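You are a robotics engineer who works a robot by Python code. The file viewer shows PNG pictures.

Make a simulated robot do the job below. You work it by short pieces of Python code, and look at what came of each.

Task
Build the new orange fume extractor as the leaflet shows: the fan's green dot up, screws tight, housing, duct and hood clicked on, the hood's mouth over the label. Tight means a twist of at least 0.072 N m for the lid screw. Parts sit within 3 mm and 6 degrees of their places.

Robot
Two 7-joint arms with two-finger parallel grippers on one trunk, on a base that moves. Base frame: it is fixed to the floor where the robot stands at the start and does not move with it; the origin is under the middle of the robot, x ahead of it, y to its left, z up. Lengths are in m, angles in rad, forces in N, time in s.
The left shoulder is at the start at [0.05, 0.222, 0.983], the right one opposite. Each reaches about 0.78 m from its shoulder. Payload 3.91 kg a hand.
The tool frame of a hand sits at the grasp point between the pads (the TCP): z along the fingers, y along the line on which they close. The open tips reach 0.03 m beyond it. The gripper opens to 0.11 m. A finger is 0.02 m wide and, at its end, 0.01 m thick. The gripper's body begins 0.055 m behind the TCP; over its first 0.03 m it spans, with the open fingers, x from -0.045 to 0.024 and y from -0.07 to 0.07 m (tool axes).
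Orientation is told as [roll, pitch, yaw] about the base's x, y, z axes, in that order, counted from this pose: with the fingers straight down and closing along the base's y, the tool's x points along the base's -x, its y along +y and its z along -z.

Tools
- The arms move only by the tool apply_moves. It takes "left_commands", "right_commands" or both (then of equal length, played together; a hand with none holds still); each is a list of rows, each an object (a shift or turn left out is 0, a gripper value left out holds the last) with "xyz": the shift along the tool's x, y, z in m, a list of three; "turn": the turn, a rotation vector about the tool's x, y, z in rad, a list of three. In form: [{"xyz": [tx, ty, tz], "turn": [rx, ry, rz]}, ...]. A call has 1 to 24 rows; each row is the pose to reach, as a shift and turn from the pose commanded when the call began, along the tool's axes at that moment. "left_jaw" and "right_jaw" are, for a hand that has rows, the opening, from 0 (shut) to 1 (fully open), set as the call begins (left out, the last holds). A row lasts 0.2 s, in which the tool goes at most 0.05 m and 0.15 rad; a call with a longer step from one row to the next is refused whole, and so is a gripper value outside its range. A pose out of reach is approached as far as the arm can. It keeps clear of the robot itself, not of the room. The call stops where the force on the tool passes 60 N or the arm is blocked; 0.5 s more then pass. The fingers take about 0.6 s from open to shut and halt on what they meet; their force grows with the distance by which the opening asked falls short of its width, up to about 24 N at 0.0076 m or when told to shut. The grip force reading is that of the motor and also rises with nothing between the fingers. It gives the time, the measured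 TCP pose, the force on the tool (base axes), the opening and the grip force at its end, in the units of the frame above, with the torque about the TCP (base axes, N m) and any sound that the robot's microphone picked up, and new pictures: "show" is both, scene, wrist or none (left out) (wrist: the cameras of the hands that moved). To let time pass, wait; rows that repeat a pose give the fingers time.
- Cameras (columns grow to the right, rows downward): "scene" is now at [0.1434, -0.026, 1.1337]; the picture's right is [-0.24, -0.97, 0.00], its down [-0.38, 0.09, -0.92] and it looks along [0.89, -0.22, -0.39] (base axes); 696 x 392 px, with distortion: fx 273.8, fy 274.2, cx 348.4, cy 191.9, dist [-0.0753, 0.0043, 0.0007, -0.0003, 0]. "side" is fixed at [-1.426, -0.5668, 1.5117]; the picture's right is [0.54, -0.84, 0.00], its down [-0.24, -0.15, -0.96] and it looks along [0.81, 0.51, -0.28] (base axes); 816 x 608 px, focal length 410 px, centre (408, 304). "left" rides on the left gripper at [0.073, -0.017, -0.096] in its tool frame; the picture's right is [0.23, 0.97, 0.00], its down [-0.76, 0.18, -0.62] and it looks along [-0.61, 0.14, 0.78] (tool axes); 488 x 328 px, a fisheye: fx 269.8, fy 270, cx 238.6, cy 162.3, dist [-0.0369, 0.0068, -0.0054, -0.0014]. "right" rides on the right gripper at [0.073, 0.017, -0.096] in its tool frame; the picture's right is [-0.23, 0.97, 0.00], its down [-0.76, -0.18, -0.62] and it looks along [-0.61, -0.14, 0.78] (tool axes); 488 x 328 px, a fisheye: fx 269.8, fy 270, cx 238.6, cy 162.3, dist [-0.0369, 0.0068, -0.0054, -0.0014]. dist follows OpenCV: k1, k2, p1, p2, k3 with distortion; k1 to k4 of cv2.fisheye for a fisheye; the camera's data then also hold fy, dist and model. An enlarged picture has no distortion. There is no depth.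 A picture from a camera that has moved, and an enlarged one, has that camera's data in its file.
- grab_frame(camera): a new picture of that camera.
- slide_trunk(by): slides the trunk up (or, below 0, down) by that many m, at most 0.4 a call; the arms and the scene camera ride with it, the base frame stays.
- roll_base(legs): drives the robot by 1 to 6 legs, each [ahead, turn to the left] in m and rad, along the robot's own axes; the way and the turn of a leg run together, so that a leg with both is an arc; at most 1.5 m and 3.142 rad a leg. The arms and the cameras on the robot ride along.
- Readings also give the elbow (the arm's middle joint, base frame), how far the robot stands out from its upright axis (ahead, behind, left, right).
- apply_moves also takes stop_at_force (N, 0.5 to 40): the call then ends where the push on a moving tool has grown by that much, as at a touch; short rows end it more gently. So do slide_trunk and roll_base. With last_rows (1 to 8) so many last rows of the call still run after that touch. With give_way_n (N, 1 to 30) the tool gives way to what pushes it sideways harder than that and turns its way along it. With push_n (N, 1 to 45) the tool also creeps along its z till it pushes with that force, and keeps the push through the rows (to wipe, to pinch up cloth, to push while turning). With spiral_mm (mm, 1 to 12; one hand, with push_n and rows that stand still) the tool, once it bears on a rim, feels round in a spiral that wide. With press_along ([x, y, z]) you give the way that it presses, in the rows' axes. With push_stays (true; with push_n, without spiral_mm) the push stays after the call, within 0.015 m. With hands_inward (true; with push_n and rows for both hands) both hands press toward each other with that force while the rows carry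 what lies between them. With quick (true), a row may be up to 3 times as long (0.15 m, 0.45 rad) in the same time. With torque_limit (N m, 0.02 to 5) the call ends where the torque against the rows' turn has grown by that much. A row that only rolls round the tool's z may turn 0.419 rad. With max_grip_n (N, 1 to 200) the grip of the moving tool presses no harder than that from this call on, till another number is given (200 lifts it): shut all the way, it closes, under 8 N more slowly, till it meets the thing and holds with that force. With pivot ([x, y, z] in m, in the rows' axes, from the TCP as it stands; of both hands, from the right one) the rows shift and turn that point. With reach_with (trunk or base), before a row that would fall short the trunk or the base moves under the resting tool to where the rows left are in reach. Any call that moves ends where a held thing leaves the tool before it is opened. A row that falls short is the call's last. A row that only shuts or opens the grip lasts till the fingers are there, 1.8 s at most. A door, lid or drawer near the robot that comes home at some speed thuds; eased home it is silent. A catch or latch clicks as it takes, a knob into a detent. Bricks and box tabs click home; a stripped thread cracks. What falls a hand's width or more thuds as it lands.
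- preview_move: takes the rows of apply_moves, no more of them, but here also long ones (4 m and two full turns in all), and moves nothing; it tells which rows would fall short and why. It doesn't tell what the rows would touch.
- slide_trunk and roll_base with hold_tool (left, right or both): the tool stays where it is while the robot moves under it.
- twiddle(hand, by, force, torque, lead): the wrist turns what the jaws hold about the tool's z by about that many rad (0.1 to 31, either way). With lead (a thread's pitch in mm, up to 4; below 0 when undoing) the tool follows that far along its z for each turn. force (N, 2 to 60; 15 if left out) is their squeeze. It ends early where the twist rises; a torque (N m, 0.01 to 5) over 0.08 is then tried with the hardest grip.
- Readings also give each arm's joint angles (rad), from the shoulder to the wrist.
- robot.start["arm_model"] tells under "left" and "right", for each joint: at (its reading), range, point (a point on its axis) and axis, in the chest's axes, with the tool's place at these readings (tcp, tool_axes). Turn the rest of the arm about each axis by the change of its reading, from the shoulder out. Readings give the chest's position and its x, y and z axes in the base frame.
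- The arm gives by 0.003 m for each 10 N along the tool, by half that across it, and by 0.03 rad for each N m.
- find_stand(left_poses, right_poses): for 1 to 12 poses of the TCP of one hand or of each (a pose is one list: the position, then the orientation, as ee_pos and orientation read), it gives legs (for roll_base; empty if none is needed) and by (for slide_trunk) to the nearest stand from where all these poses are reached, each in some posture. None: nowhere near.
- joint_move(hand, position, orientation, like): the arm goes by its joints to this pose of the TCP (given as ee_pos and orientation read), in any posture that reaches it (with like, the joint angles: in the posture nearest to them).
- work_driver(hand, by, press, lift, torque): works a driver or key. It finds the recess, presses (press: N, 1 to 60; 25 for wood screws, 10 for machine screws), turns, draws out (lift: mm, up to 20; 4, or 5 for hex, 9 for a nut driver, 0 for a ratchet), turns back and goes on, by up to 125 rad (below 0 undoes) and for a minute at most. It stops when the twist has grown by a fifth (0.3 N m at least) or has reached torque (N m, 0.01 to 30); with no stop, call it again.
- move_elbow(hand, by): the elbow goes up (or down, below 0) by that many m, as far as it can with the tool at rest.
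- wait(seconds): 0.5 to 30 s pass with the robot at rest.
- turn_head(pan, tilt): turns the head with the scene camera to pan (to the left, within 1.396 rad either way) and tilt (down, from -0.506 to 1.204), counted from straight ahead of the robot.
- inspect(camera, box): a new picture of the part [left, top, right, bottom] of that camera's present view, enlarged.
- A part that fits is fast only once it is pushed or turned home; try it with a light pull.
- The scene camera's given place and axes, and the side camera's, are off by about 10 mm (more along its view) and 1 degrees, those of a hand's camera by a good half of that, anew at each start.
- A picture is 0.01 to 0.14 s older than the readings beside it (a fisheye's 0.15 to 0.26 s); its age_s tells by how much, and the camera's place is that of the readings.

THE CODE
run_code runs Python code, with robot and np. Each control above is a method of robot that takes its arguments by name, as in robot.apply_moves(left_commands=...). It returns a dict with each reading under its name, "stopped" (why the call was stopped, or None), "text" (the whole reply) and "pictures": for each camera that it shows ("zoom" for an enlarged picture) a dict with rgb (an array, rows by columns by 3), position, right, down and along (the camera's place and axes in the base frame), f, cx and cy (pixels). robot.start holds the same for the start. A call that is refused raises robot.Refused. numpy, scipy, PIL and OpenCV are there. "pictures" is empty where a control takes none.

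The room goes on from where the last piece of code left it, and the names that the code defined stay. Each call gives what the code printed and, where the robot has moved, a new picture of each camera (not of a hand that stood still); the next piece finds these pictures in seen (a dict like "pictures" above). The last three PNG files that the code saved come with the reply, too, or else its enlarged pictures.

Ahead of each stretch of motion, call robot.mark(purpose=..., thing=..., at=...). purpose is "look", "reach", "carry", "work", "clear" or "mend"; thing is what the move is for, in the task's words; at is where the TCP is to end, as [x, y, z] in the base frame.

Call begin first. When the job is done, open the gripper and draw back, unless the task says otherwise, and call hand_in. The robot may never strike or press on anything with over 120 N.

Request:
begin()

```text
The code runs in /workdir/runs/start0.
time: 0.0
left_ee_pos: [0.3823, 0.13, 1.094]
left_orientation: [0.001, 0.0, 0.002]
left_ft_force: [0.1, 0.3, -0.1]
left_ft_torque: [-0.02, 0.01, 0.0]
left_grip_width: 0.1102
left_grasp_force: 0.0
left_joint angles: [2.243, 0.522, -1.477, 1.489, -0.977, 2.011, -2.009]
left_elbow: [0.2584, 0.3522, 1.1526]
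right_ee_pos: [0.2819, -0.1912, 1.0933]
right_orientation: [0.001, -0.001, 0.0]
right_ft_force: [-0.4, -0.3, 0.3]
right_ft_torque: [0.01, -0.01, -0.01]
right_grip_width: 0.1099
right_grasp_force: 0.0
right_joint angles: [-0.157, 2.431, 0.922, 1.866, -0.55, 1.752, -2.244]
right_elbow: [0.1008, -0.4057, 1.2134]
trunk travel left (down, up): [-0.225, 0.257]
robot x, y, heading: [-0.0021, 0.0005, 0.001]
stands out: [0.428, 0.293, 0.418, 0.477]
chest position: [0.0002, 0.0005, 0.982]
chest axes: [[1.0, 0.0, 0.0], [0.0, 1.0, 0.0], [0.0, 0.0, 1.0]]
head pan, tilt: [-0.246, 0.398]
at 0 s; pictures: scene, right, left, side
```

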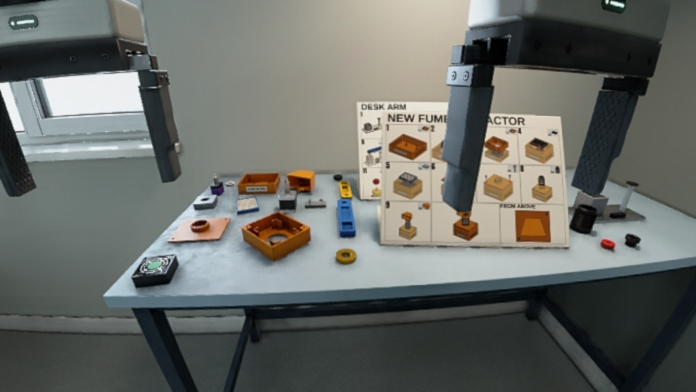

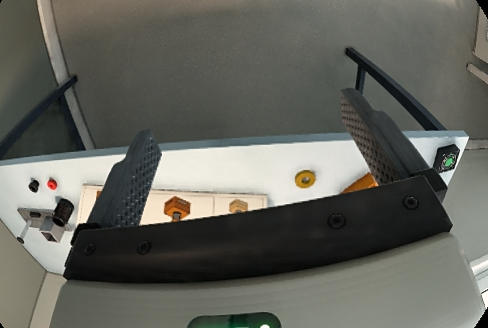

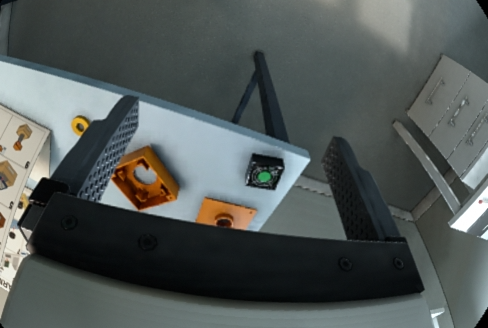

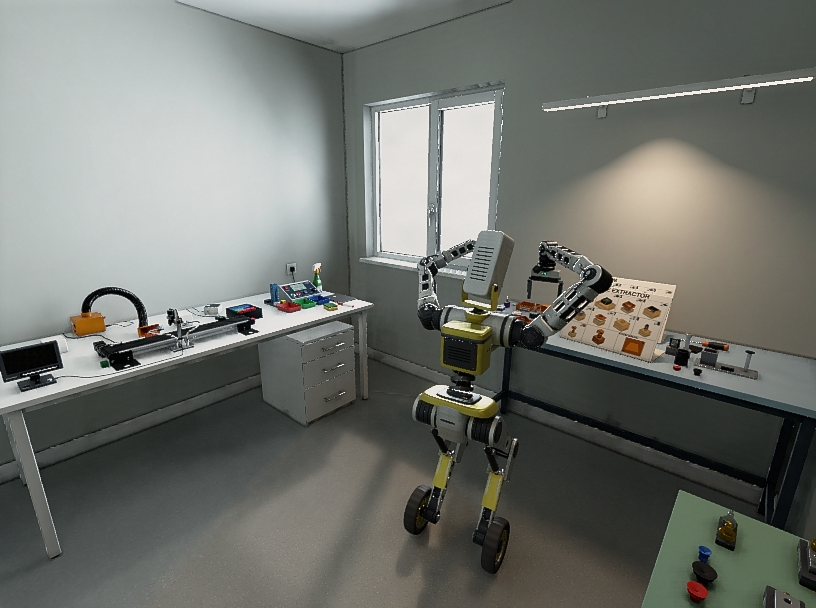

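```python
from PIL import Image
import cv2
def save(p,name):
    Image.fromarray(p['rgb'] if isinstance(p,dict) else p).save(name)
r=robot.inspect(camera='scene',box=[370,95,580,255]); save(r['pictures']['zoom'],'a.png'); print(r['text'])
r=robot.inspect(camera='scene',box=[120,160,370,300]); save(r['pictures']['zoom'],'b.png')
r=robot.inspect(camera='side',box=[545,265,705,385]); save(r['pictures']['zoom'],'c.png')
print(robot.start.keys()); print({k:v for k,v in robot.start['pictures']['scene'].items() if k!='rgb'})
print(robot.start['arm_model'])
```

```text
2.27 times; it has an f, cx and cy of its own
dict_keys(['stopped', 'text', 'time', 'left_ee_pos', 'left_orientation', 'left_ft_force', 'left_ft_torque', 'left_grip_width', 'left_grasp_force', 'left_joint angles', 'left_elbow', 'right_ee_pos', 'right_orientation', 'right_ft_force', 'right_ft_torque', 'right_grip_width', 'right_grasp_force', 'right_joint angles', 'right_elbow', 'trunk travel left (down, up)', 'robot x, y, heading', 'stands out', 'chest position', 'chest axes', 'head pan, tilt', 'pictures', 'arm_model'])
{'position': array([ 0.1434, -0.026 ,  1.1337]), 'right': array([-0.2435, -0.9699,  0.    ]), 'down': array([-0.3766,  0.0946, -0.9215]), 'along': array([ 0.8938, -0.2244, -0.3883]), 'f': 273.8, 'cx': 348.4, 'cy': 191.9, 'fy': 274.2, 'dist': array([-0.0753,  0.0043,  0.0007, -0.0003,  0.    ]), 'model': 'radial', 'age_s': 0.11}
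{'left': {'at': [2.2424, 0.52273, -1.47672, 1.48859, -0.97791, 2.00992, -2.0094], 'range': [[-1.15192, 2.96706], [-0.40143, 2.56563], [-2.56563, 2.56563], [0.03491, 2.51327], [-2.86234, 2.86234], [-2.00713, 2.00713], [-3.00197, 3.00197]], 'point': [[0.05, 0.1578, 0.0], [0.05, 0.2222, 0.0], [0.1106, 0.2668, 0.0481], [0.2585, 0.3536, 0.1681], [0.307, 0.2895, 0.2175], [0.3824, 0.1291, 0.3008], [0.3824, 0.1291, 0.2458]], 'axis': [[0.0, -1.0, 0.0], [-0.6222, 0.0, 0.7828], [-0.6783, -0.4992, -0.5391], [0.6562, -0.0813, -0.7502], [-0.3852, 0.8188, -0.4257], [0.9048, 0.4259, 0.0003], [-0.0005, 0.0004, 1.0]], 'slides': [False, False, False, False, False, False, False], 'tcp': [0.3825, 0.1291, 0.1108], 'tool_axes': [[-1.0, -0.0013, -0.0005], [-0.0013, 1.0, -0.0004], [0.0005, -0.0004, -1.0]]}, 'right': {'at': [-0.15673, 2.43124, 0.92188, 1.86593, -0.54908, 1.75249, -2.24502], 'range': [[-1.15192, 2.96706], [-0.40143, 2.56563], [-2.56563, 2.56563], [0.03491, 2.51327], [-2.86234, 2.86234], [-2.00713, 2.00713], [-3.00197, 3.00197]], 'point': [[0.05, -0.1578, 0.0], [0.05, -0.2222, 0.0], [0.0606, -0.2805, 0.0669], [0.0988, -0.4042, 0.2312], [0.1616, -0.3425, 0.2648], [0.2819, -0.1921, 0.3006], [0.282, -0.192, 0.2456]], 'axis': [[0.0, -1.0, 0.0], [-0.9877, 0.0, 0.1562], [0.1184, -0.6521, 0.7488], [-0.7254, 0.4582, 0.5137], [0.6143, 0.7676, 0.1828], [-0.7808, 0.6247, 0.0007], [0.0008, 0.0021, -1.0]], 'slides': [False, False, False, False, False, False, False], 'tcp': [0.2821, -0.1917, 0.1106], 'tool_axes': [[-1.0, 0.0005, -0.0008], [0.0005, 1.0, 0.0021], [0.0008, 0.0021, -1.0]]}}
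at 0 s; pictures: a.png, b.png, c.png
```

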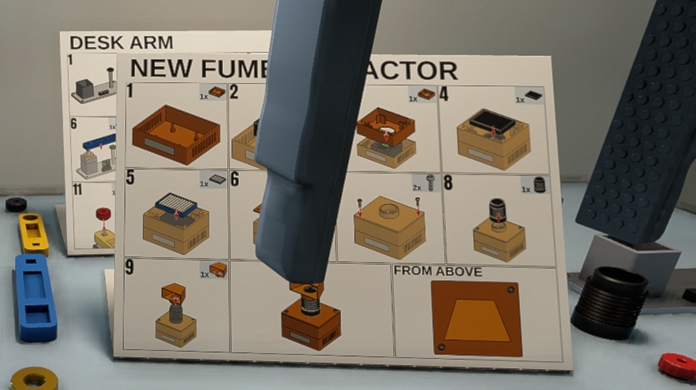

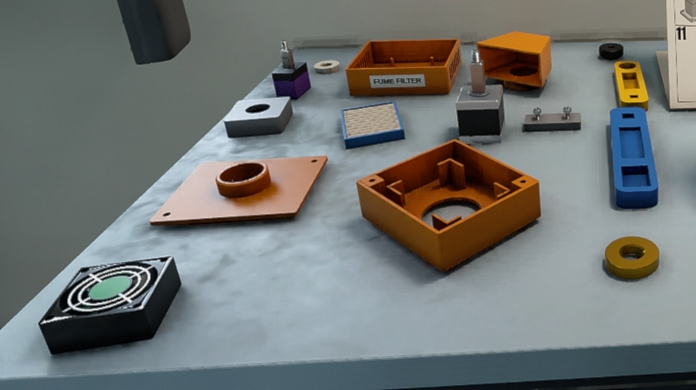

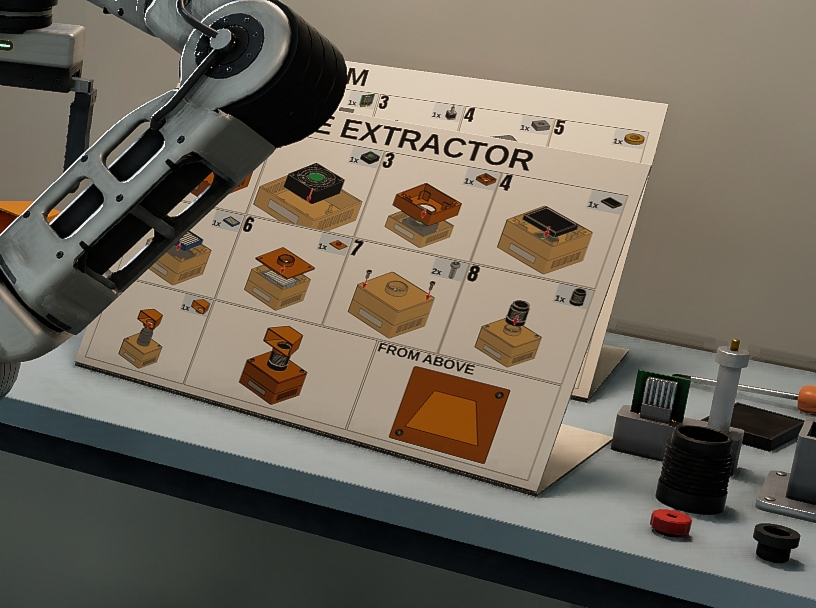

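```python
def zoom(cam,box,name=None):
    r=robot.inspect(camera=cam,box=list(box)); p=r['pictures']['zoom']
    if name: save(p,name)
    return p
zoom('side',[590,285,675,345],'a.png')
zoom('side',[562,305,647,365],'b.png')
zoom('side',[650,315,775,400],'c.png')
```

```text
at 0 s; pictures: a.png, b.png, c.png
```

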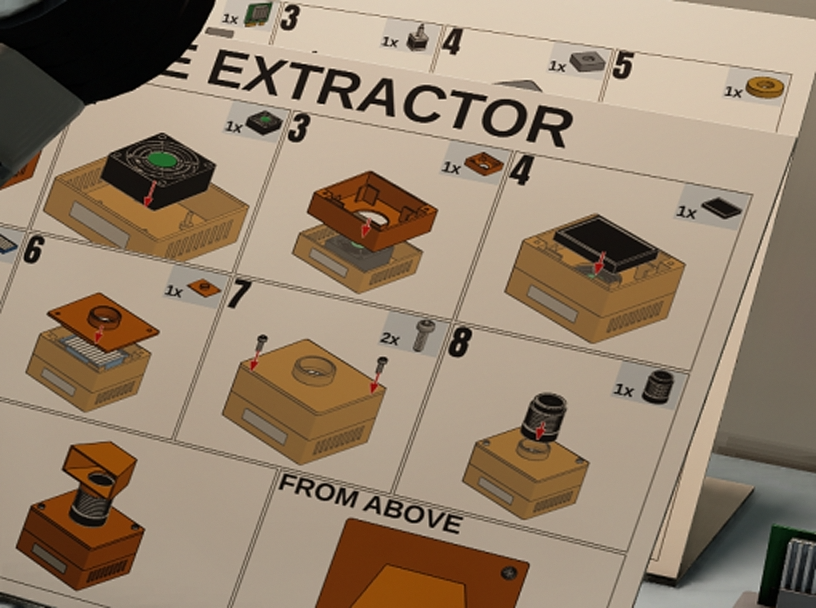

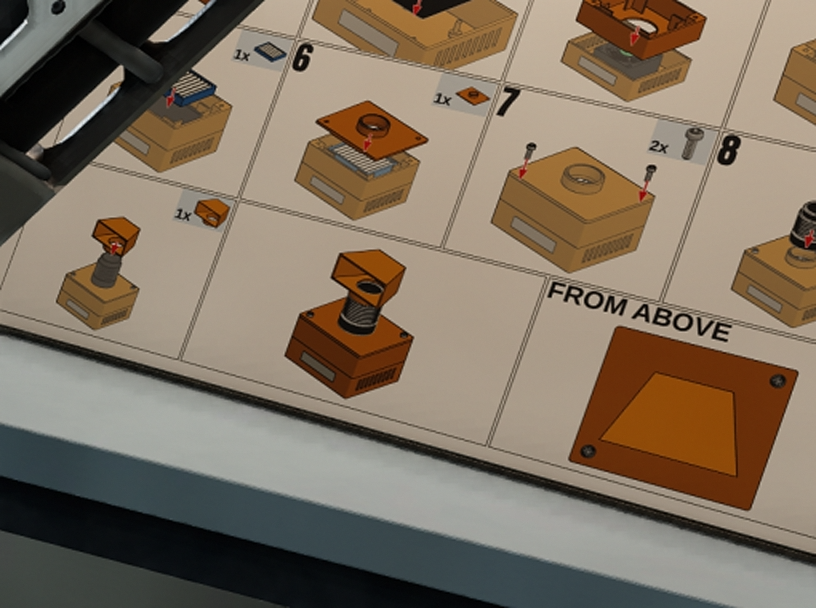

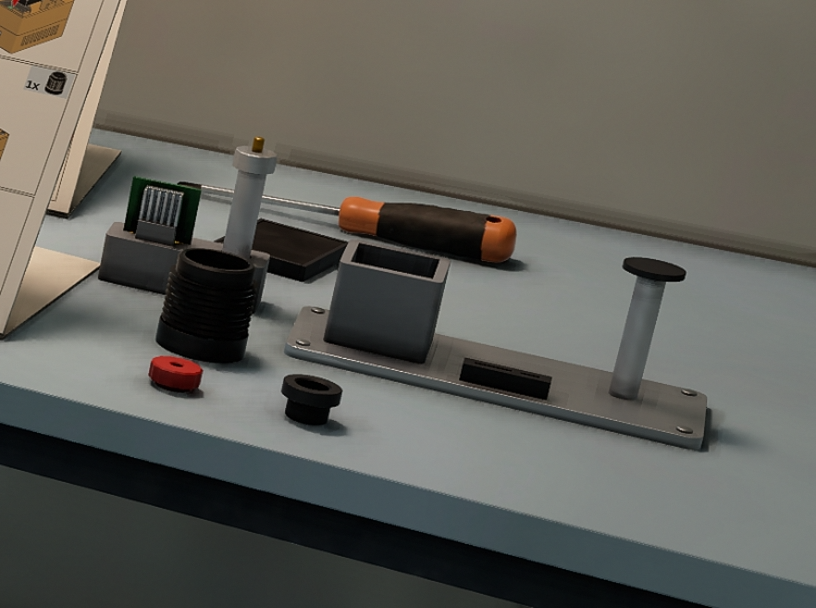

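```python
zoom('scene',[378,120,455,165],'a.png')
zoom('scene',[478,120,565,168],'b.png')
zoom('scene',[478,160,565,208],'c.png')
```

```text
at 0 s; pictures: a.png, b.png, c.png
```

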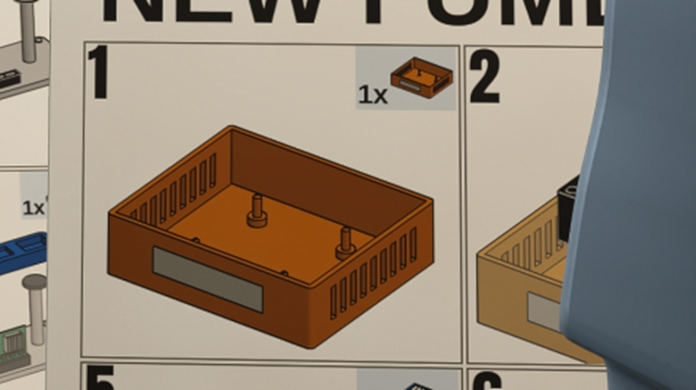

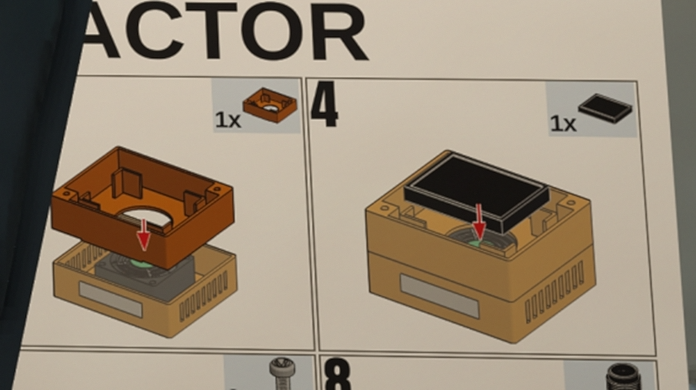

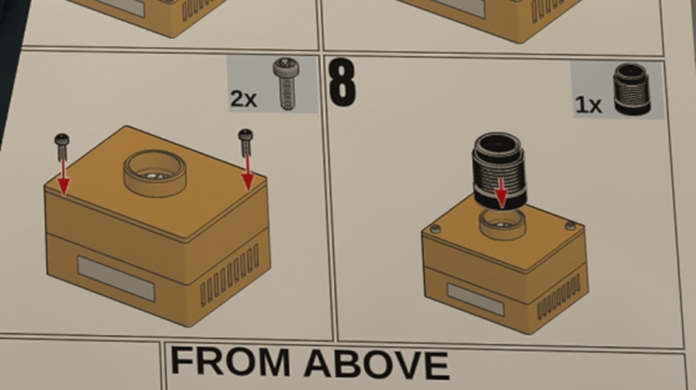

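```python
from scipy.spatial.transform import Rotation as Rot
from scipy.optimize import least_squares
def Kof(p): return np.array([[p['f'],0,p['cx']],[0,p.get('fy',p['f']),p['cy']],[0,0,1.]])
def Rof(p): return np.array([p['right'],p['down'],p['along']]).T
def ray(p,uv):
    uv=np.array(uv,float).reshape(-1,1,2)
    m=p.get('model'); d=p.get('dist')
    if m=='fisheye' or (d is not None and len(d)==4): n=cv2.fisheye.undistortPoints(uv,Kof(p),np.array(d,float))
    elif d is not None: n=cv2.undistortPointsIter(uv,Kof(p),np.array(d,float),None,None,(3,50,1e-9))
    else: n=(uv-[p['cx'],p['cy']])/[p['f'],p.get('fy',p['f'])]
    n=n.reshape(-1,2); v=np.c_[n,np.ones(len(n))]@Rof(p).T
    return v/np.linalg.norm(v,axis=1)[:,None]
def onz(p,uv,z):
    v=ray(p,uv); o=np.array(p['position']); t=(np.array(z)-o[2])/v[:,2]
    return o+v*t[:,None]
def proj(p,X):
    X=np.array(X,float).reshape(-1,3); c=(X-p['position'])@Rof(p)
    m=p.get('model'); d=p.get('dist')
    if m=='fisheye' or (d is not None and len(d)==4): return cv2.fisheye.projectPoints(c.reshape(-1,1,3),np.zeros(3),np.zeros(3),Kof(p),np.array(d,float))[0].reshape(-1,2)
    return cv2.projectPoints(c,np.zeros(3),np.zeros(3),Kof(p),np.array(d,float) if d is not None else None)[0].reshape(-1,2)
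def tri(obs):
    A=np.zeros((3,3));b=np.zeros(3)
    for p,uv in obs:
        v=ray(p,uv)[0]; M=np.eye(3)-np.outer(v,v); A+=M; b+=M@p['position']
    X=np.linalg.solve(A,b)
    return X,[float(np.linalg.norm(np.cross(X-p['position'],ray(p,uv)[0]))) for p,uv in obs]
np.set_printoptions(precision=4,suppress=True,linewidth=160)
S0=robot.start['pictures']
for k in S0: print(k,{a:b for a,b in S0[k].items() if a!='rgb'})
zA=zoom('scene',[225,160,335,222],'a.png')
zB=zoom('scene',[160,195,320,285],'b.png')
zC=zoom('left',[70,110,300,264],'c.png')
print({a:b for a,b in zA.items() if a!='rgb'})
```

```text
scene {'position': array([ 0.1434, -0.026 ,  1.1337]), 'right': array([-0.2435, -0.9699,  0.    ]), 'down': array([-0.3766,  0.0946, -0.9215]), 'along': array([ 0.8938, -0.2244, -0.3883]), 'f': 273.8, 'cx': 348.4, 'cy': 191.9, 'fy': 274.2, 'dist': array([-0.0753,  0.0043,  0.0007, -0.0003,  0.    ]), 'model': 'radial', 'age_s': 0.11}
right {'position': array([ 0.2091, -0.1738,  1.1888]), 'right': array([0.227 , 0.9739, 0.0009]), 'down': array([ 0.7611, -0.178 ,  0.6237]), 'along': array([ 0.6076, -0.1409, -0.7817]), 'f': 269.8, 'cx': 238.6, 'cy': 162.3, 'fy': 270.0, 'dist': array([-0.0369,  0.0068, -0.0054, -0.0014]), 'model': 'fisheye', 'age_s': 0.177}
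left {'position': array([0.3097, 0.1107, 1.1879]), 'right': array([-0.2285,  0.9735, -0.0004]), 'down': array([0.7606, 0.1788, 0.6241]), 'along': array([ 0.6076,  0.1423, -0.7814]), 'f': 269.8, 'cx': 238.6, 'cy': 162.3, 'fy': 270.0, 'dist': array([-0.0369,  0.0068, -0.0054, -0.0014]), 'model': 'fisheye', 'age_s': 0.175}
side {'position': array([-1.426 , -0.5668,  1.5117]), 'right': array([ 0.5362, -0.8441,  0.    ]), 'down': array([-0.2376, -0.1509, -0.9596]), 'along': array([ 0.8099,  0.5146, -0.2815]), 'f': 409.6, 'cx': 408.0, 'cy': 304.0, 'age_s': 0.086}
{'position': array([ 0.1434, -0.026 ,  1.1337]), 'right': array([-0.2435, -0.9699,  0.    ]), 'down': array([-0.3766,  0.0946, -0.9215]), 'along': array([ 0.8938, -0.2244, -0.3883]), 'f': 1693.9, 'cx': 777.2, 'cy': 200.4, 'age_s': 0.11}
at 0 s; pictures: a.png, b.png, c.png
```

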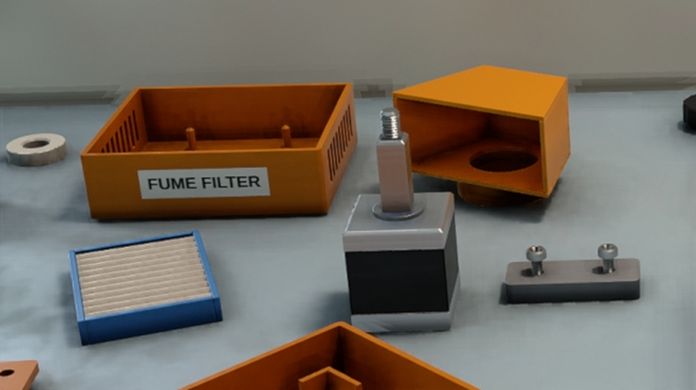

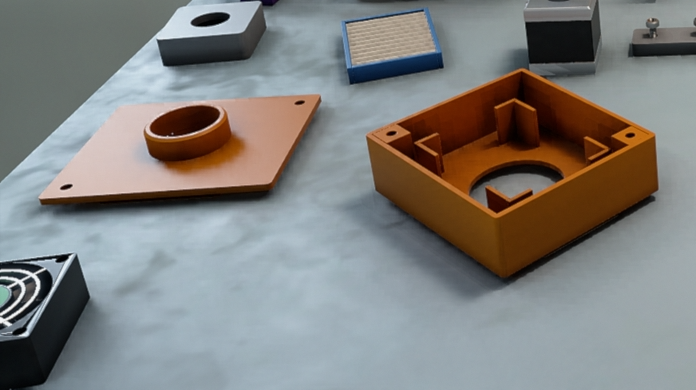

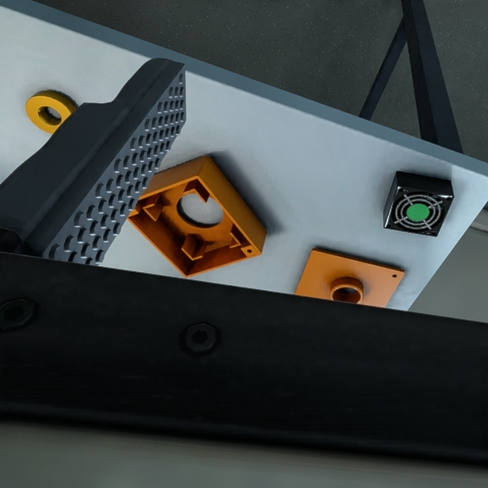

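```python
zF=zoom('scene',[100,240,200,312],'a.png')
zR=zoom('right',[400,115,488,203],'b.png')
zL=zoom('left',[235,130,320,215],'c.png')
print(tri([(S0['scene'],(154.5,265)),(S0['left'],(264,177)),(S0['right'],(450,160))]))
print(tri([(S0['scene'],(346,255)),(S0['left'],(80,124)),(S0['right'],(305,179))]))
print(tri([(S0['scene'],(103,296)),(S0['left'],(309,160)),(S0['right'],(468,137))]))
```

```text
(array([0.6033, 0.226 , 0.8271]), [0.004385608620734432, 0.007250779978440019, 0.008743826658200823])
(array([ 0.5809, -0.1276,  0.8073]), [0.003562246197583114, 0.0032019415356007003, 0.004306780492902006])
(array([0.5742, 0.3104, 0.7937]), [0.002041771268051658, 0.00487404899176664, 0.006438824086928492])
at 0 s; pictures: a.png, b.png, c.png
```

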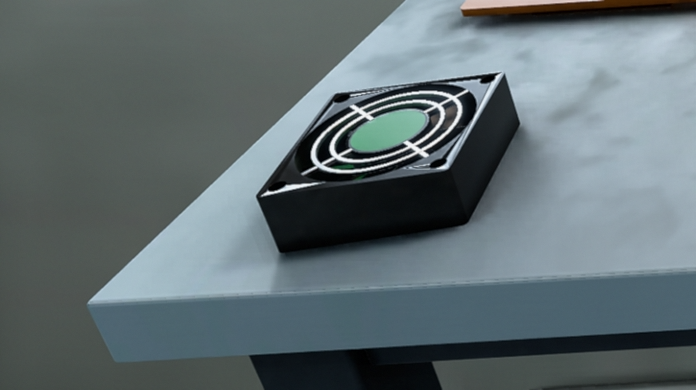

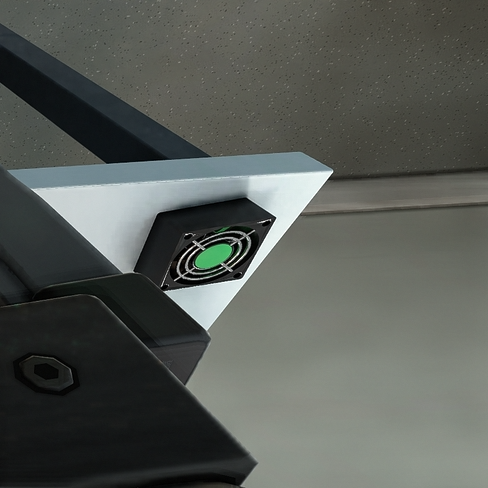

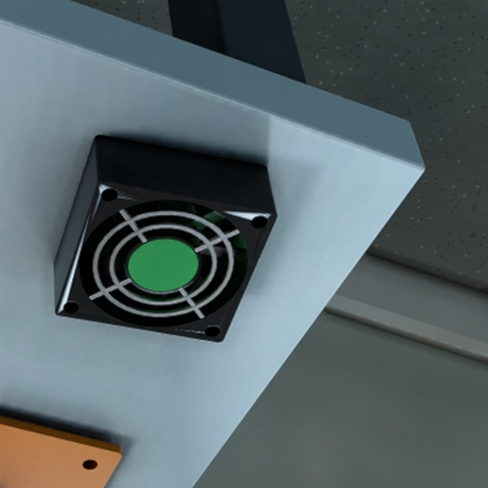

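```python
H=0.80
print('corner',tri([(zF,(88,303)),(zR,(333,171)),(zL,(425,168))]))
print('dot',tri([(zF,(388,130)),(zR,(213,256)),(zL,(160,265))]))
for nm,a,b,c in [('h1',(277,186),(267,221),(259,222)),('h2',(439,164),(188,237),(109,194)),('h4',(341,97),(237,274),(212,331))]:
    print(nm,tri([(zF,a),(zR,b),(zL,c)]))
sc=S0['scene']
print('front edge',onz(sc,[(103,296),(300,291),(500,280),(690,256)],H))
print('back edge',onz(sc,[(230,174),(340,174),(600,176)],H))
print('tray bottom',onz(zA,[(92,219),(327,214),(358,150)],H))
print('tray top',onz(zA,[(81,154),(321,149),(353,83),(137,88)],H+0.035))
print('filter',onz(zA,[(82,345),(222,320)],H), onz(zA,[(79,322),(219,297),(198,231),(69,252)],H+0.012))
print('motor',onz(zA,[(352,334),(451,329)],H))
print('screwblk',onz(zA,[(506,303),(640,299)],H))
print('hood',onz(zA,[(503,200)],H))
print('housing',onz(zB,[(376,190),(503,279),(659,191)],H), onz(zB,[(367,135),(497,216),(655,134),(524,69)],H+0.037))
print('lid',onz(zB,[(40,200),(273,186),(321,95),(120,106)],H+0.006))
print('leaflet',onz(sc,[(380,246),(570,248),(360,199)],H))
print('duct',onz(sc,[(580,229),(608,246),(632,243)],H))
zS=zoom('side',[650,315,775,400])
print('side: duct',onz(zS,[(201,345),(175,380),(308,415)],H),'filter',onz(zS,[(303,282),(345,262)],H),'driver',onz(zS,[(180,187),(345,213),(515,243)],H+0.012))
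print('side leaf',onz(zS,[(5,337),(105,267),(50,215),(122,150)],H))
zD=zoom('scene',[555,165,696,260],'a.png')
zE=zoom('right',[0,160,110,270],'b.png')
zG=zoom('side',[490,285,560,337],'c.png')
```

```text
corner (array([0.5731, 0.3116, 0.7943]), [0.003543491876692145, 0.005645278851657159, 0.0038892303435594856])
dot (array([0.6108, 0.2288, 0.822 ]), [0.0029332461206632416, 0.00587128118249909, 0.00470010723103013])
h1 (array([0.5859, 0.2542, 0.8214]), [0.003485598492236891, 0.006653869867790317, 0.0049988736802321024])
h2 (array([0.5873, 0.2048, 0.8208]), [0.003266199461279796, 0.005253683597114706, 0.004181676178910822])
h4 (array([0.635 , 0.2538, 0.8225]), [0.003516773525085494, 0.0066378225294196555, 0.004902786143570391])
front edge [[ 0.5681  0.3031  0.8   ]
 [ 0.5114 -0.0335  0.8   ]
 [ 0.4462 -0.3857  0.8   ]
 [ 0.3709 -0.8702  0.8   ]]
back edge [[ 1.1896  0.1728  0.8   ]
 [ 1.085  -0.2302  0.8   ]
 [ 0.8275 -1.2284  0.8   ]]
tray bottom [[ 0.971   0.1155  0.8   ]
 [ 0.9492  0.0028  0.8   ]
 [ 1.036  -0.0142  0.8   ]]
tray top [[ 0.9696  0.1152  0.835 ]
 [ 0.9481  0.0021  0.835 ]
 [ 1.0465 -0.015   0.835 ]
 [ 1.0663  0.0981  0.835 ]]
filter [[0.8306 0.1039 0.8   ]
 [0.8405 0.0477 0.8   ]] [[0.828  0.103  0.812 ]
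 [0.8385 0.0474 0.812 ]
 [0.9142 0.0606 0.812 ]
 [0.9038 0.1162 0.812 ]]
motor [[ 0.8132 -0.0068  0.8   ]
 [ 0.8076 -0.0482  0.8   ]]
screwblk [[ 0.8271 -0.0736  0.8   ]
 [ 0.8166 -0.132   0.8   ]]
hood [[ 0.9459 -0.084   0.8   ]]
housing [[ 0.6984  0.0754  0.8   ]
 [ 0.6035  0.0094  0.8   ]
 [ 0.6606 -0.0712  0.8   ]] [[ 0.6923  0.074   0.837 ]
 [ 0.6006  0.0083  0.837 ]
 [ 0.657  -0.0706  0.837 ]
 [ 0.7497 -0.0059  0.837 ]]
lid [[0.7208 0.2413 0.806 ]
 [0.7057 0.1268 0.806 ]
 [0.8073 0.117  0.806 ]
 [0.8219 0.2318 0.806 ]]
leaflet [[ 0.6059 -0.2119  0.8   ]
 [ 0.4861 -0.6145  0.8   ]
 [ 0.8508 -0.239   0.8   ]]
duct [[ 0.5414 -0.721   0.8   ]
 [ 0.4647 -0.712   0.8   ]
 [ 0.4547 -0.7864  0.8   ]]
side: duct [[ 0.4858 -0.6842  0.8   ]
 [ 0.4168 -0.6706  0.8   ]
 [ 0.4025 -0.7377  0.8   ]] filter [[ 0.6406 -0.742   0.8   ]
 [ 0.697  -0.7672  0.8   ]] driver [[ 0.7645 -0.6704  0.812 ]
 [ 0.7674 -0.7679  0.812 ]
 [ 0.7632 -0.8629  0.812 ]]
side leaf [[ 0.4333 -0.5791  0.8   ]
 [ 0.5995 -0.6298  0.8   ]
 [ 0.6881 -0.5944  0.8   ]
 [ 0.8693 -0.6348  0.8   ]]
at 0 s; pictures: a.png, b.png, c.png
```

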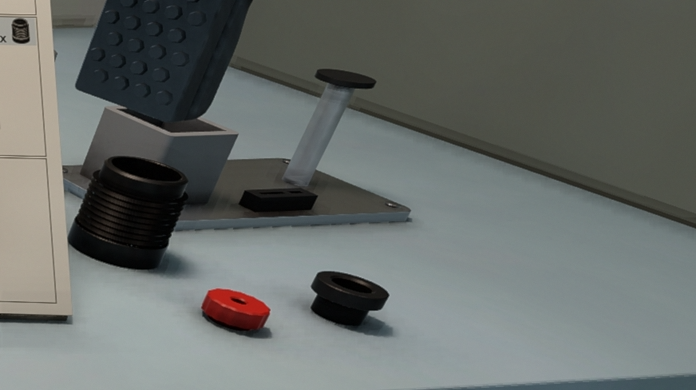

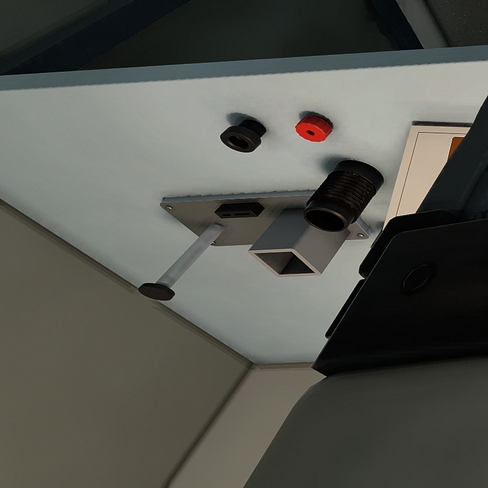

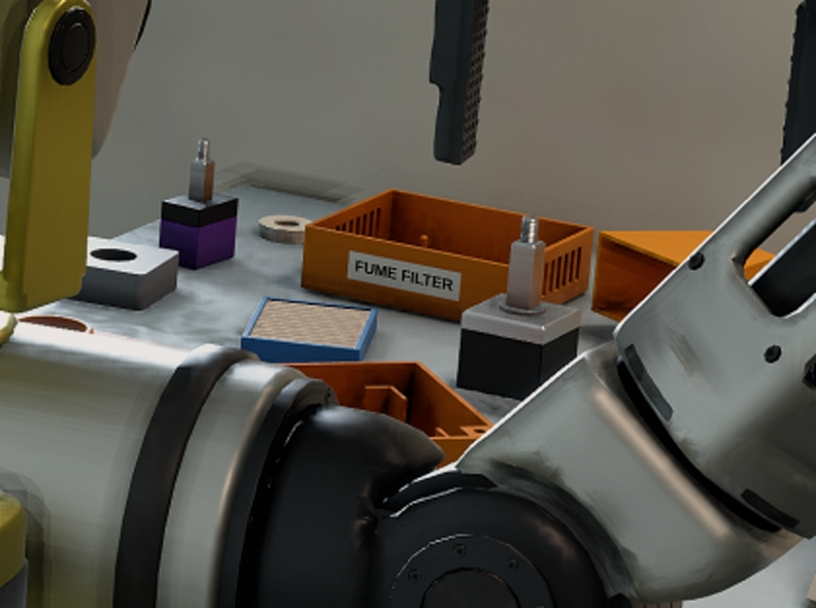

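```python
import time
zRb=zoom('side',[360,220,600,590],'a.png')
zoom('scene',[425,35,515,215],'b.png')
zoom('scene',[298,190,333,212],'c.png')
print(robot.find_stand(left_poses=[[1.008,0.05,0.84,0,0,-0.18]]))
print(robot.find_stand(right_poses=[[0.96,0.058,0.84,0,0,1.39]]))
```

```text
{'stopped': None, 'text': 'legs: [[0.3, 0.0], [0.0, -1.047]]\nby: 0.0', 'legs': [[0.3, 0.0], [0.0, -1.047]], 'by': 0.0, 'pictures': {}}
{'stopped': None, 'text': 'legs: [[0.3, 0.0], [0.0, 1.047]]\nby: 0.0', 'legs': [[0.3, 0.0], [0.0, 1.047]], 'by': 0.0, 'pictures': {}}
at 0 s; pictures: scene, side, a.png, b.png, c.png
```

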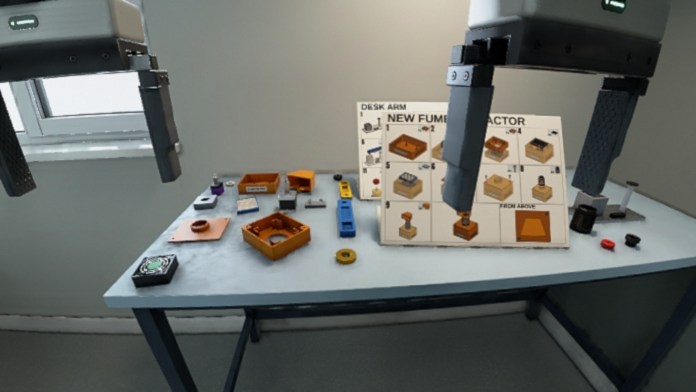

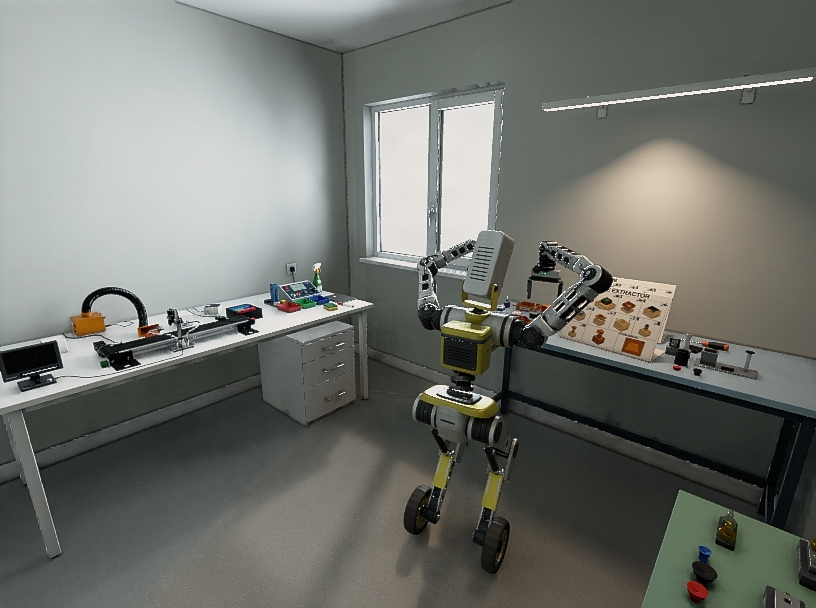

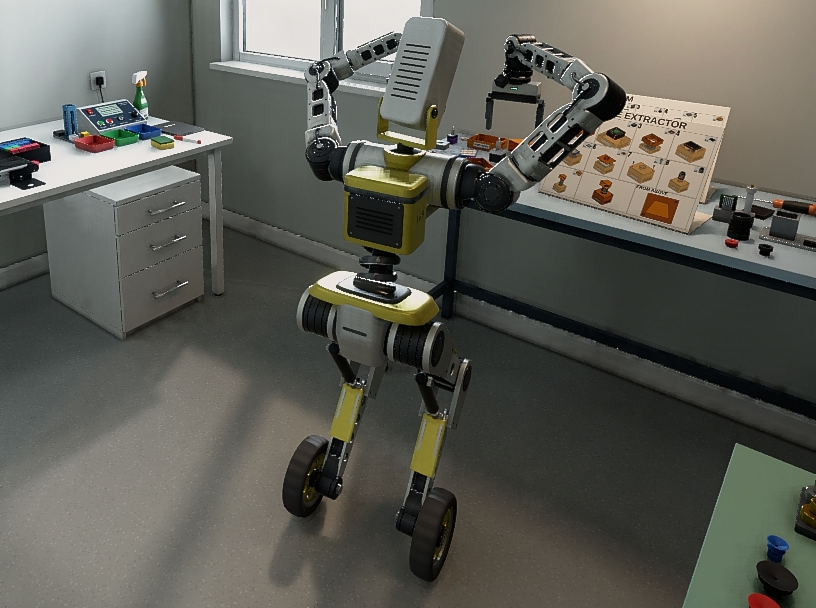

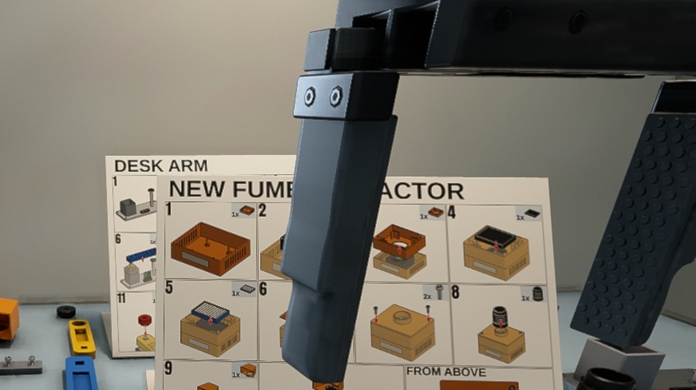

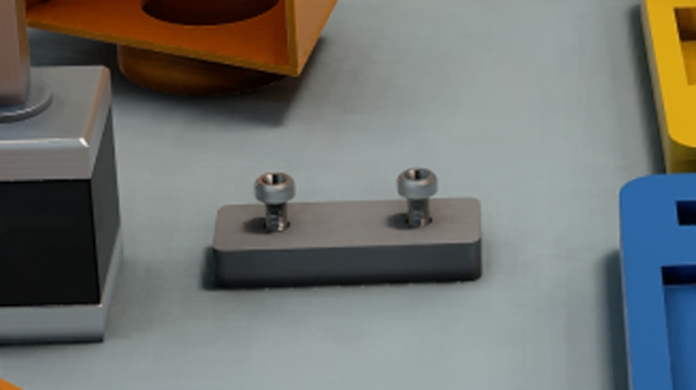

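```python
def ony(p,uv,y):
    v=ray(p,uv); o=np.array(p['position']); t=(y-o[1])/v[:,1]; return o+v*t[:,None]
print('knee',ony(zRb,[(472,372)],-0.2),'hip',ony(zRb,[(440,345)],-0.22),'plate',ony(zRb,[(437,308)],-0.17),'wheel',ony(zRb,[(442,535)],-0.24))
zS1=zoom('side',[545,265,705,385]); zS2=zoom('scene',[370,95,580,255])
print('leaf TR',tri([(zS1,(650,165)),(zS2,(552,55))]),'BR',tri([(zS1,(537,492)),(zS2,(573,370))]),'BL',tri([(zS1,(76,365)),(zS2,(113,357))]))
AM=robot.start['arm_model']
R0=np.array([[-1,0,0],[0,1,0],[0,0,-1.]])
def Rtool(o): return Rot.from_euler('xyz',o).as_matrix()@R0
def oriof(R): return Rot.from_matrix(R@R0.T).as_euler('xyz')
def fk(h,q):
    m=AM[h]; R=np.eye(3); t=np.zeros(3); pts=[]
    for i in range(7):
        p=np.array(m['point'][i]); a=np.array(m['axis'][i]); a=a/np.linalg.norm(a)
        pts.append(R@p+t)
        Ri=Rot.from_rotvec(a*(q[i]-m['at'][i])).as_matrix()
        t=R@(p-Ri@p)+t; R=R@Ri
    return R@np.array(m['tcp'])+t, R@np.array(m['tool_axes']).T, np.array(pts)
def ik(h,P,R,q0,chest,hd,w=0.002):
    Rc=Rot.from_euler('z',hd).as_matrix(); Pl=Rc.T@(np.array(P)-chest); Rl=Rc.T@R
    rg=np.array(AM[h]['range']); q0=np.clip(q0,rg[:,0]+1e-3,rg[:,1]-1e-3)
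    def f(q):
        p,r,_=fk(h,q); return np.r_[p-Pl,0.2*Rot.from_matrix(r@Rl.T).as_rotvec(),w*(q-q0)]
    s=least_squares(f,q0,bounds=(rg[:,0],rg[:,1])); p,r,pts=fk(h,s.x)
    return s.x,np.linalg.norm(s.fun[:6]),pts@Rc.T+chest
TH=np.radians(-10.0); O=np.array([0.573,0.311])
def uv2xy(u,v): return O+u*np.array([np.cos(TH),np.sin(TH)])+v*np.array([-np.sin(TH),np.cos(TH)])
def xy2uv(p): d=np.array(p)[...,:2]-O; return np.stack([d@[np.cos(TH),np.sin(TH)],d@[-np.sin(TH),np.cos(TH)]],-1)
ql=np.array(robot.start['left_joint angles']); qr=np.array(robot.start['right_joint angles'])
ch=np.r_[uv2xy(-0.19,-0.25),1.06]
for nm,h,P,o in [('tray L wall','left',np.r_[uv2xy(0.46,-0.124),0.845],[0,-0.35,TH]),
                 ('fan','left',np.r_[uv2xy(0.052,-0.074),0.835],[0,0,0]),
                 ('fan2','left',np.r_[uv2xy(0.052,-0.074),0.835],[0,0,-1.57]),
                 ('W','left',np.r_[uv2xy(0.15,-0.26),0.85],[0,0,TH]),
                 ('W90','left',np.r_[uv2xy(0.15,-0.26),0.85],[0,0,TH-1.57]),
                 ('housing','right',np.r_[uv2xy(0.154,-0.287),0.85],[0,0,0.62]),
                 ('Wr','right',np.r_[uv2xy(0.15,-0.26),0.88],[0,0,TH+1.57]),
                 ('hood','right',np.r_[uv2xy(0.45,-0.323),0.85],[0,0,-0.5]),
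                 ('screw','right',np.r_[uv2xy(0.325,-0.365),0.85],[0,0,TH]),
                 ('hepa','left',np.r_[uv2xy(0.333,-0.174),0.835],[0,0,0.17]),
                 ]:
    q,e,pts=ik(h,P,Rtool(o),ql if h=='left' else qr,ch,TH)
    print(nm,h,round(e,4),q.round(2),'elbow uv',xy2uv(pts[3]).round(3),pts[3][2].round(3))
```

```text
knee [[-0.0555 -0.2     0.5456]] hip [[-0.364  -0.22    0.7968]] plate [[-0.2466 -0.17    0.7993]] wheel [[-0.324  -0.24    0.3312]]
leaf TR (array([ 0.5926, -0.616 ,  1.0578]), [0.009385661212780012, 0.009385661212780574]) BR (array([ 0.4665, -0.5823,  0.8037]), [0.014408608474221677, 0.01440860847422172]) BL (array([ 0.5734, -0.1931,  0.8051]), [0.020259282116795334, 0.02025928211679536])
tray L wall left 0.0 [ 1.63  0.25 -1.86  0.9  -1.58  1.12 -2.44] elbow uv [0.153 0.027] 1.07
fan left 0.0135 [ 1.61  0.97 -1.8   2.51 -1.66  1.45 -1.42] elbow uv [0.045 0.206] 1.064
fan2 left 0.0136 [ 1.65  0.96 -1.83  2.51 -1.66  1.43 -2.99] elbow uv [0.046 0.205] 1.07
W left 0.0 [ 1.69  0.24 -1.76  1.9  -1.51  1.38 -1.49] elbow uv [0.152 0.024] 1.092
W90 left 0.008 [ 1.64  0.24 -1.7   1.93 -1.57  1.44 -3.  ] elbow uv [0.153 0.025] 1.078
housing right 0.0514 [-1.15  2.57  1.1   2.18 -1.42  1.02 -2.45] elbow uv [ 0.101 -0.619] 1.157
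Wr right 0.0679 [-1.15  2.57  1.22  2.25 -1.48  1.07 -3.  ] elbow uv [ 0.1   -0.619] 1.159
hood right 0.142 [-1.15  2.57  0.94  1.53 -1.22  0.81 -2.02] elbow uv [ 0.101 -0.621] 1.154
screw right 0.0531 [-1.15  2.57  0.96  1.67 -1.25  1.02 -2.21] elbow uv [ 0.101 -0.621] 1.155
hepa left 0.0 [ 1.65  0.3  -1.82  1.26 -1.43  1.38 -1.86] elbow uv [0.149 0.043] 1.077
at 0 s; pictures: 027_zoom.png, 028_zoom.png
```

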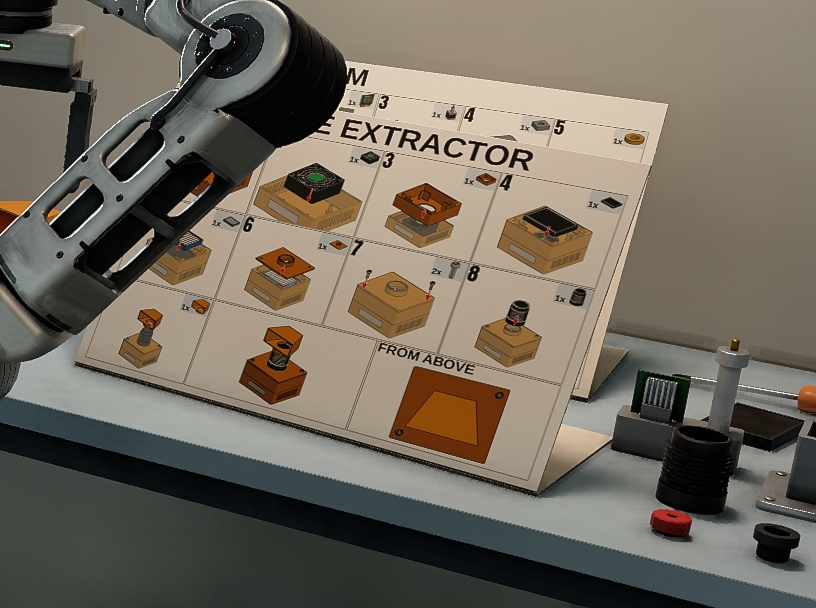

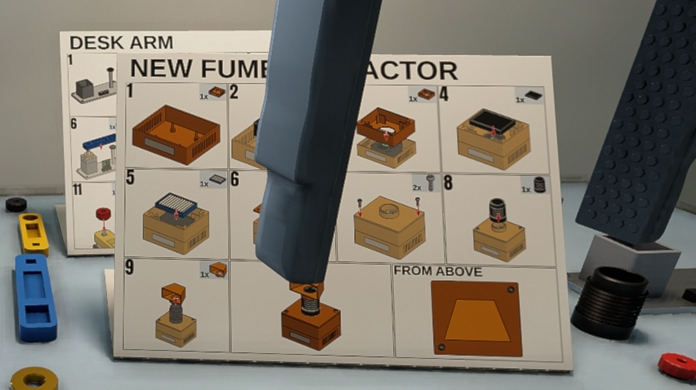

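```python
import pickle,os
PICS={}
def look(cam,X,rad,key=None,name=None,minpx=None):
    """enlarged picture round 3D point X (radius rad in m)"""
    p=robot.grab_frame(camera=cam)['pictures'][cam]
    X=np.array(X,float); d=X-p['position']; d/=np.linalg.norm(d)
    a=np.cross(d,p['down']); a/=np.linalg.norm(a); b=np.cross(d,a)
    uv=proj(p,[X+rad*(np.cos(t)*a+np.sin(t)*b) for t in np.linspace(0,6.283,12)])
    h,w=p['rgb'].shape[:2]
    box=[max(0,uv[:,0].min()),max(0,uv[:,1].min()),min(w,uv[:,0].max()),min(h,uv[:,1].max())]
    z=zoom(cam,[int(round(x)) for x in box]); z['cam']=cam
    if key: PICS[key]=z
    if name: save(z,name)
    return z
for k,z,c in [('zA',zA,'scene'),('zB',zB,'scene'),('zF',zF,'scene'),('zR',zR,'right'),('zL',zL,'left'),('zC',zC,'left'),('zS2',zS2,'scene')]:
    z['cam']=c; PICS[k]=z
t=time.time()
look('scene',[0.675,0.0,0.82],0.08,'s0_hous'); look('scene',[0.765,0.18,0.81],0.07,'s0_lid')
look('left',[0.675,0.0,0.82],0.09,'l0_hous'); look('left',[0.745,0.18,0.81],0.08,'l0_lid')
look('right',[0.60,-0.07,0.82],0.1,'r0_ring'); look('right',[0.58,-0.22,0.82],0.08,'r0_leaf')
print(time.time()-t)
def sheet(keys,name,cols=2):
    ims=[PICS[k]['rgb'] if isinstance(k,str) else (k['rgb'] if isinstance(k,dict) else k) for k in keys]
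    h=max(i.shape[0] for i in ims); w=max(i.shape[1] for i in ims); rows=-(-len(ims)//cols)
    S=np.zeros((rows*h,cols*w,3),np.uint8)
    for n,i in enumerate(ims): S[n//cols*h:n//cols*h+i.shape[0],n%cols*w:n%cols*w+i.shape[1]]=i
    save(S,name)
sheet(['l0_hous','l0_lid','r0_ring','r0_leaf'],'a.png'); sheet(['s0_hous','s0_lid'],'b.png',1)
ch=np.r_[uv2xy(-0.2,-0.2),1.11]
rng=np.random.default_rng(0); rg=np.array(AM['right']['range'])
for n in range(10):
    q0=rng.uniform(rg[:,0],rg[:,1])
    q,e,pts=ik('right',np.r_[uv2xy(0.154,-0.287),0.9],Rtool([0,0,-0.5]),q0,ch,TH,w=1e-4)
    if e<0.002: print(q.round(2),xy2uv(pts[3]).round(3),pts[3][2].round(3))
```

```text
18.252116203308105
[ 2.4   0.1  -2.57  2.07  2.3  -0.62  1.45] [ 0.064 -0.441] 1.317
[ 1.37  0.58 -1.42  2.07 -1.7   1.68 -1.35] [ 0.104 -0.57 ] 1.06
[ 1.97  0.49 -2.08  2.07 -1.39  1.14 -1.36] [ 0.103 -0.546] 1.207
[ 1.01  0.47 -1.04  2.07  1.23 -2.01  1.71] [ 0.087 -0.543] 0.974
at 0 s; pictures: a.png, b.png
```

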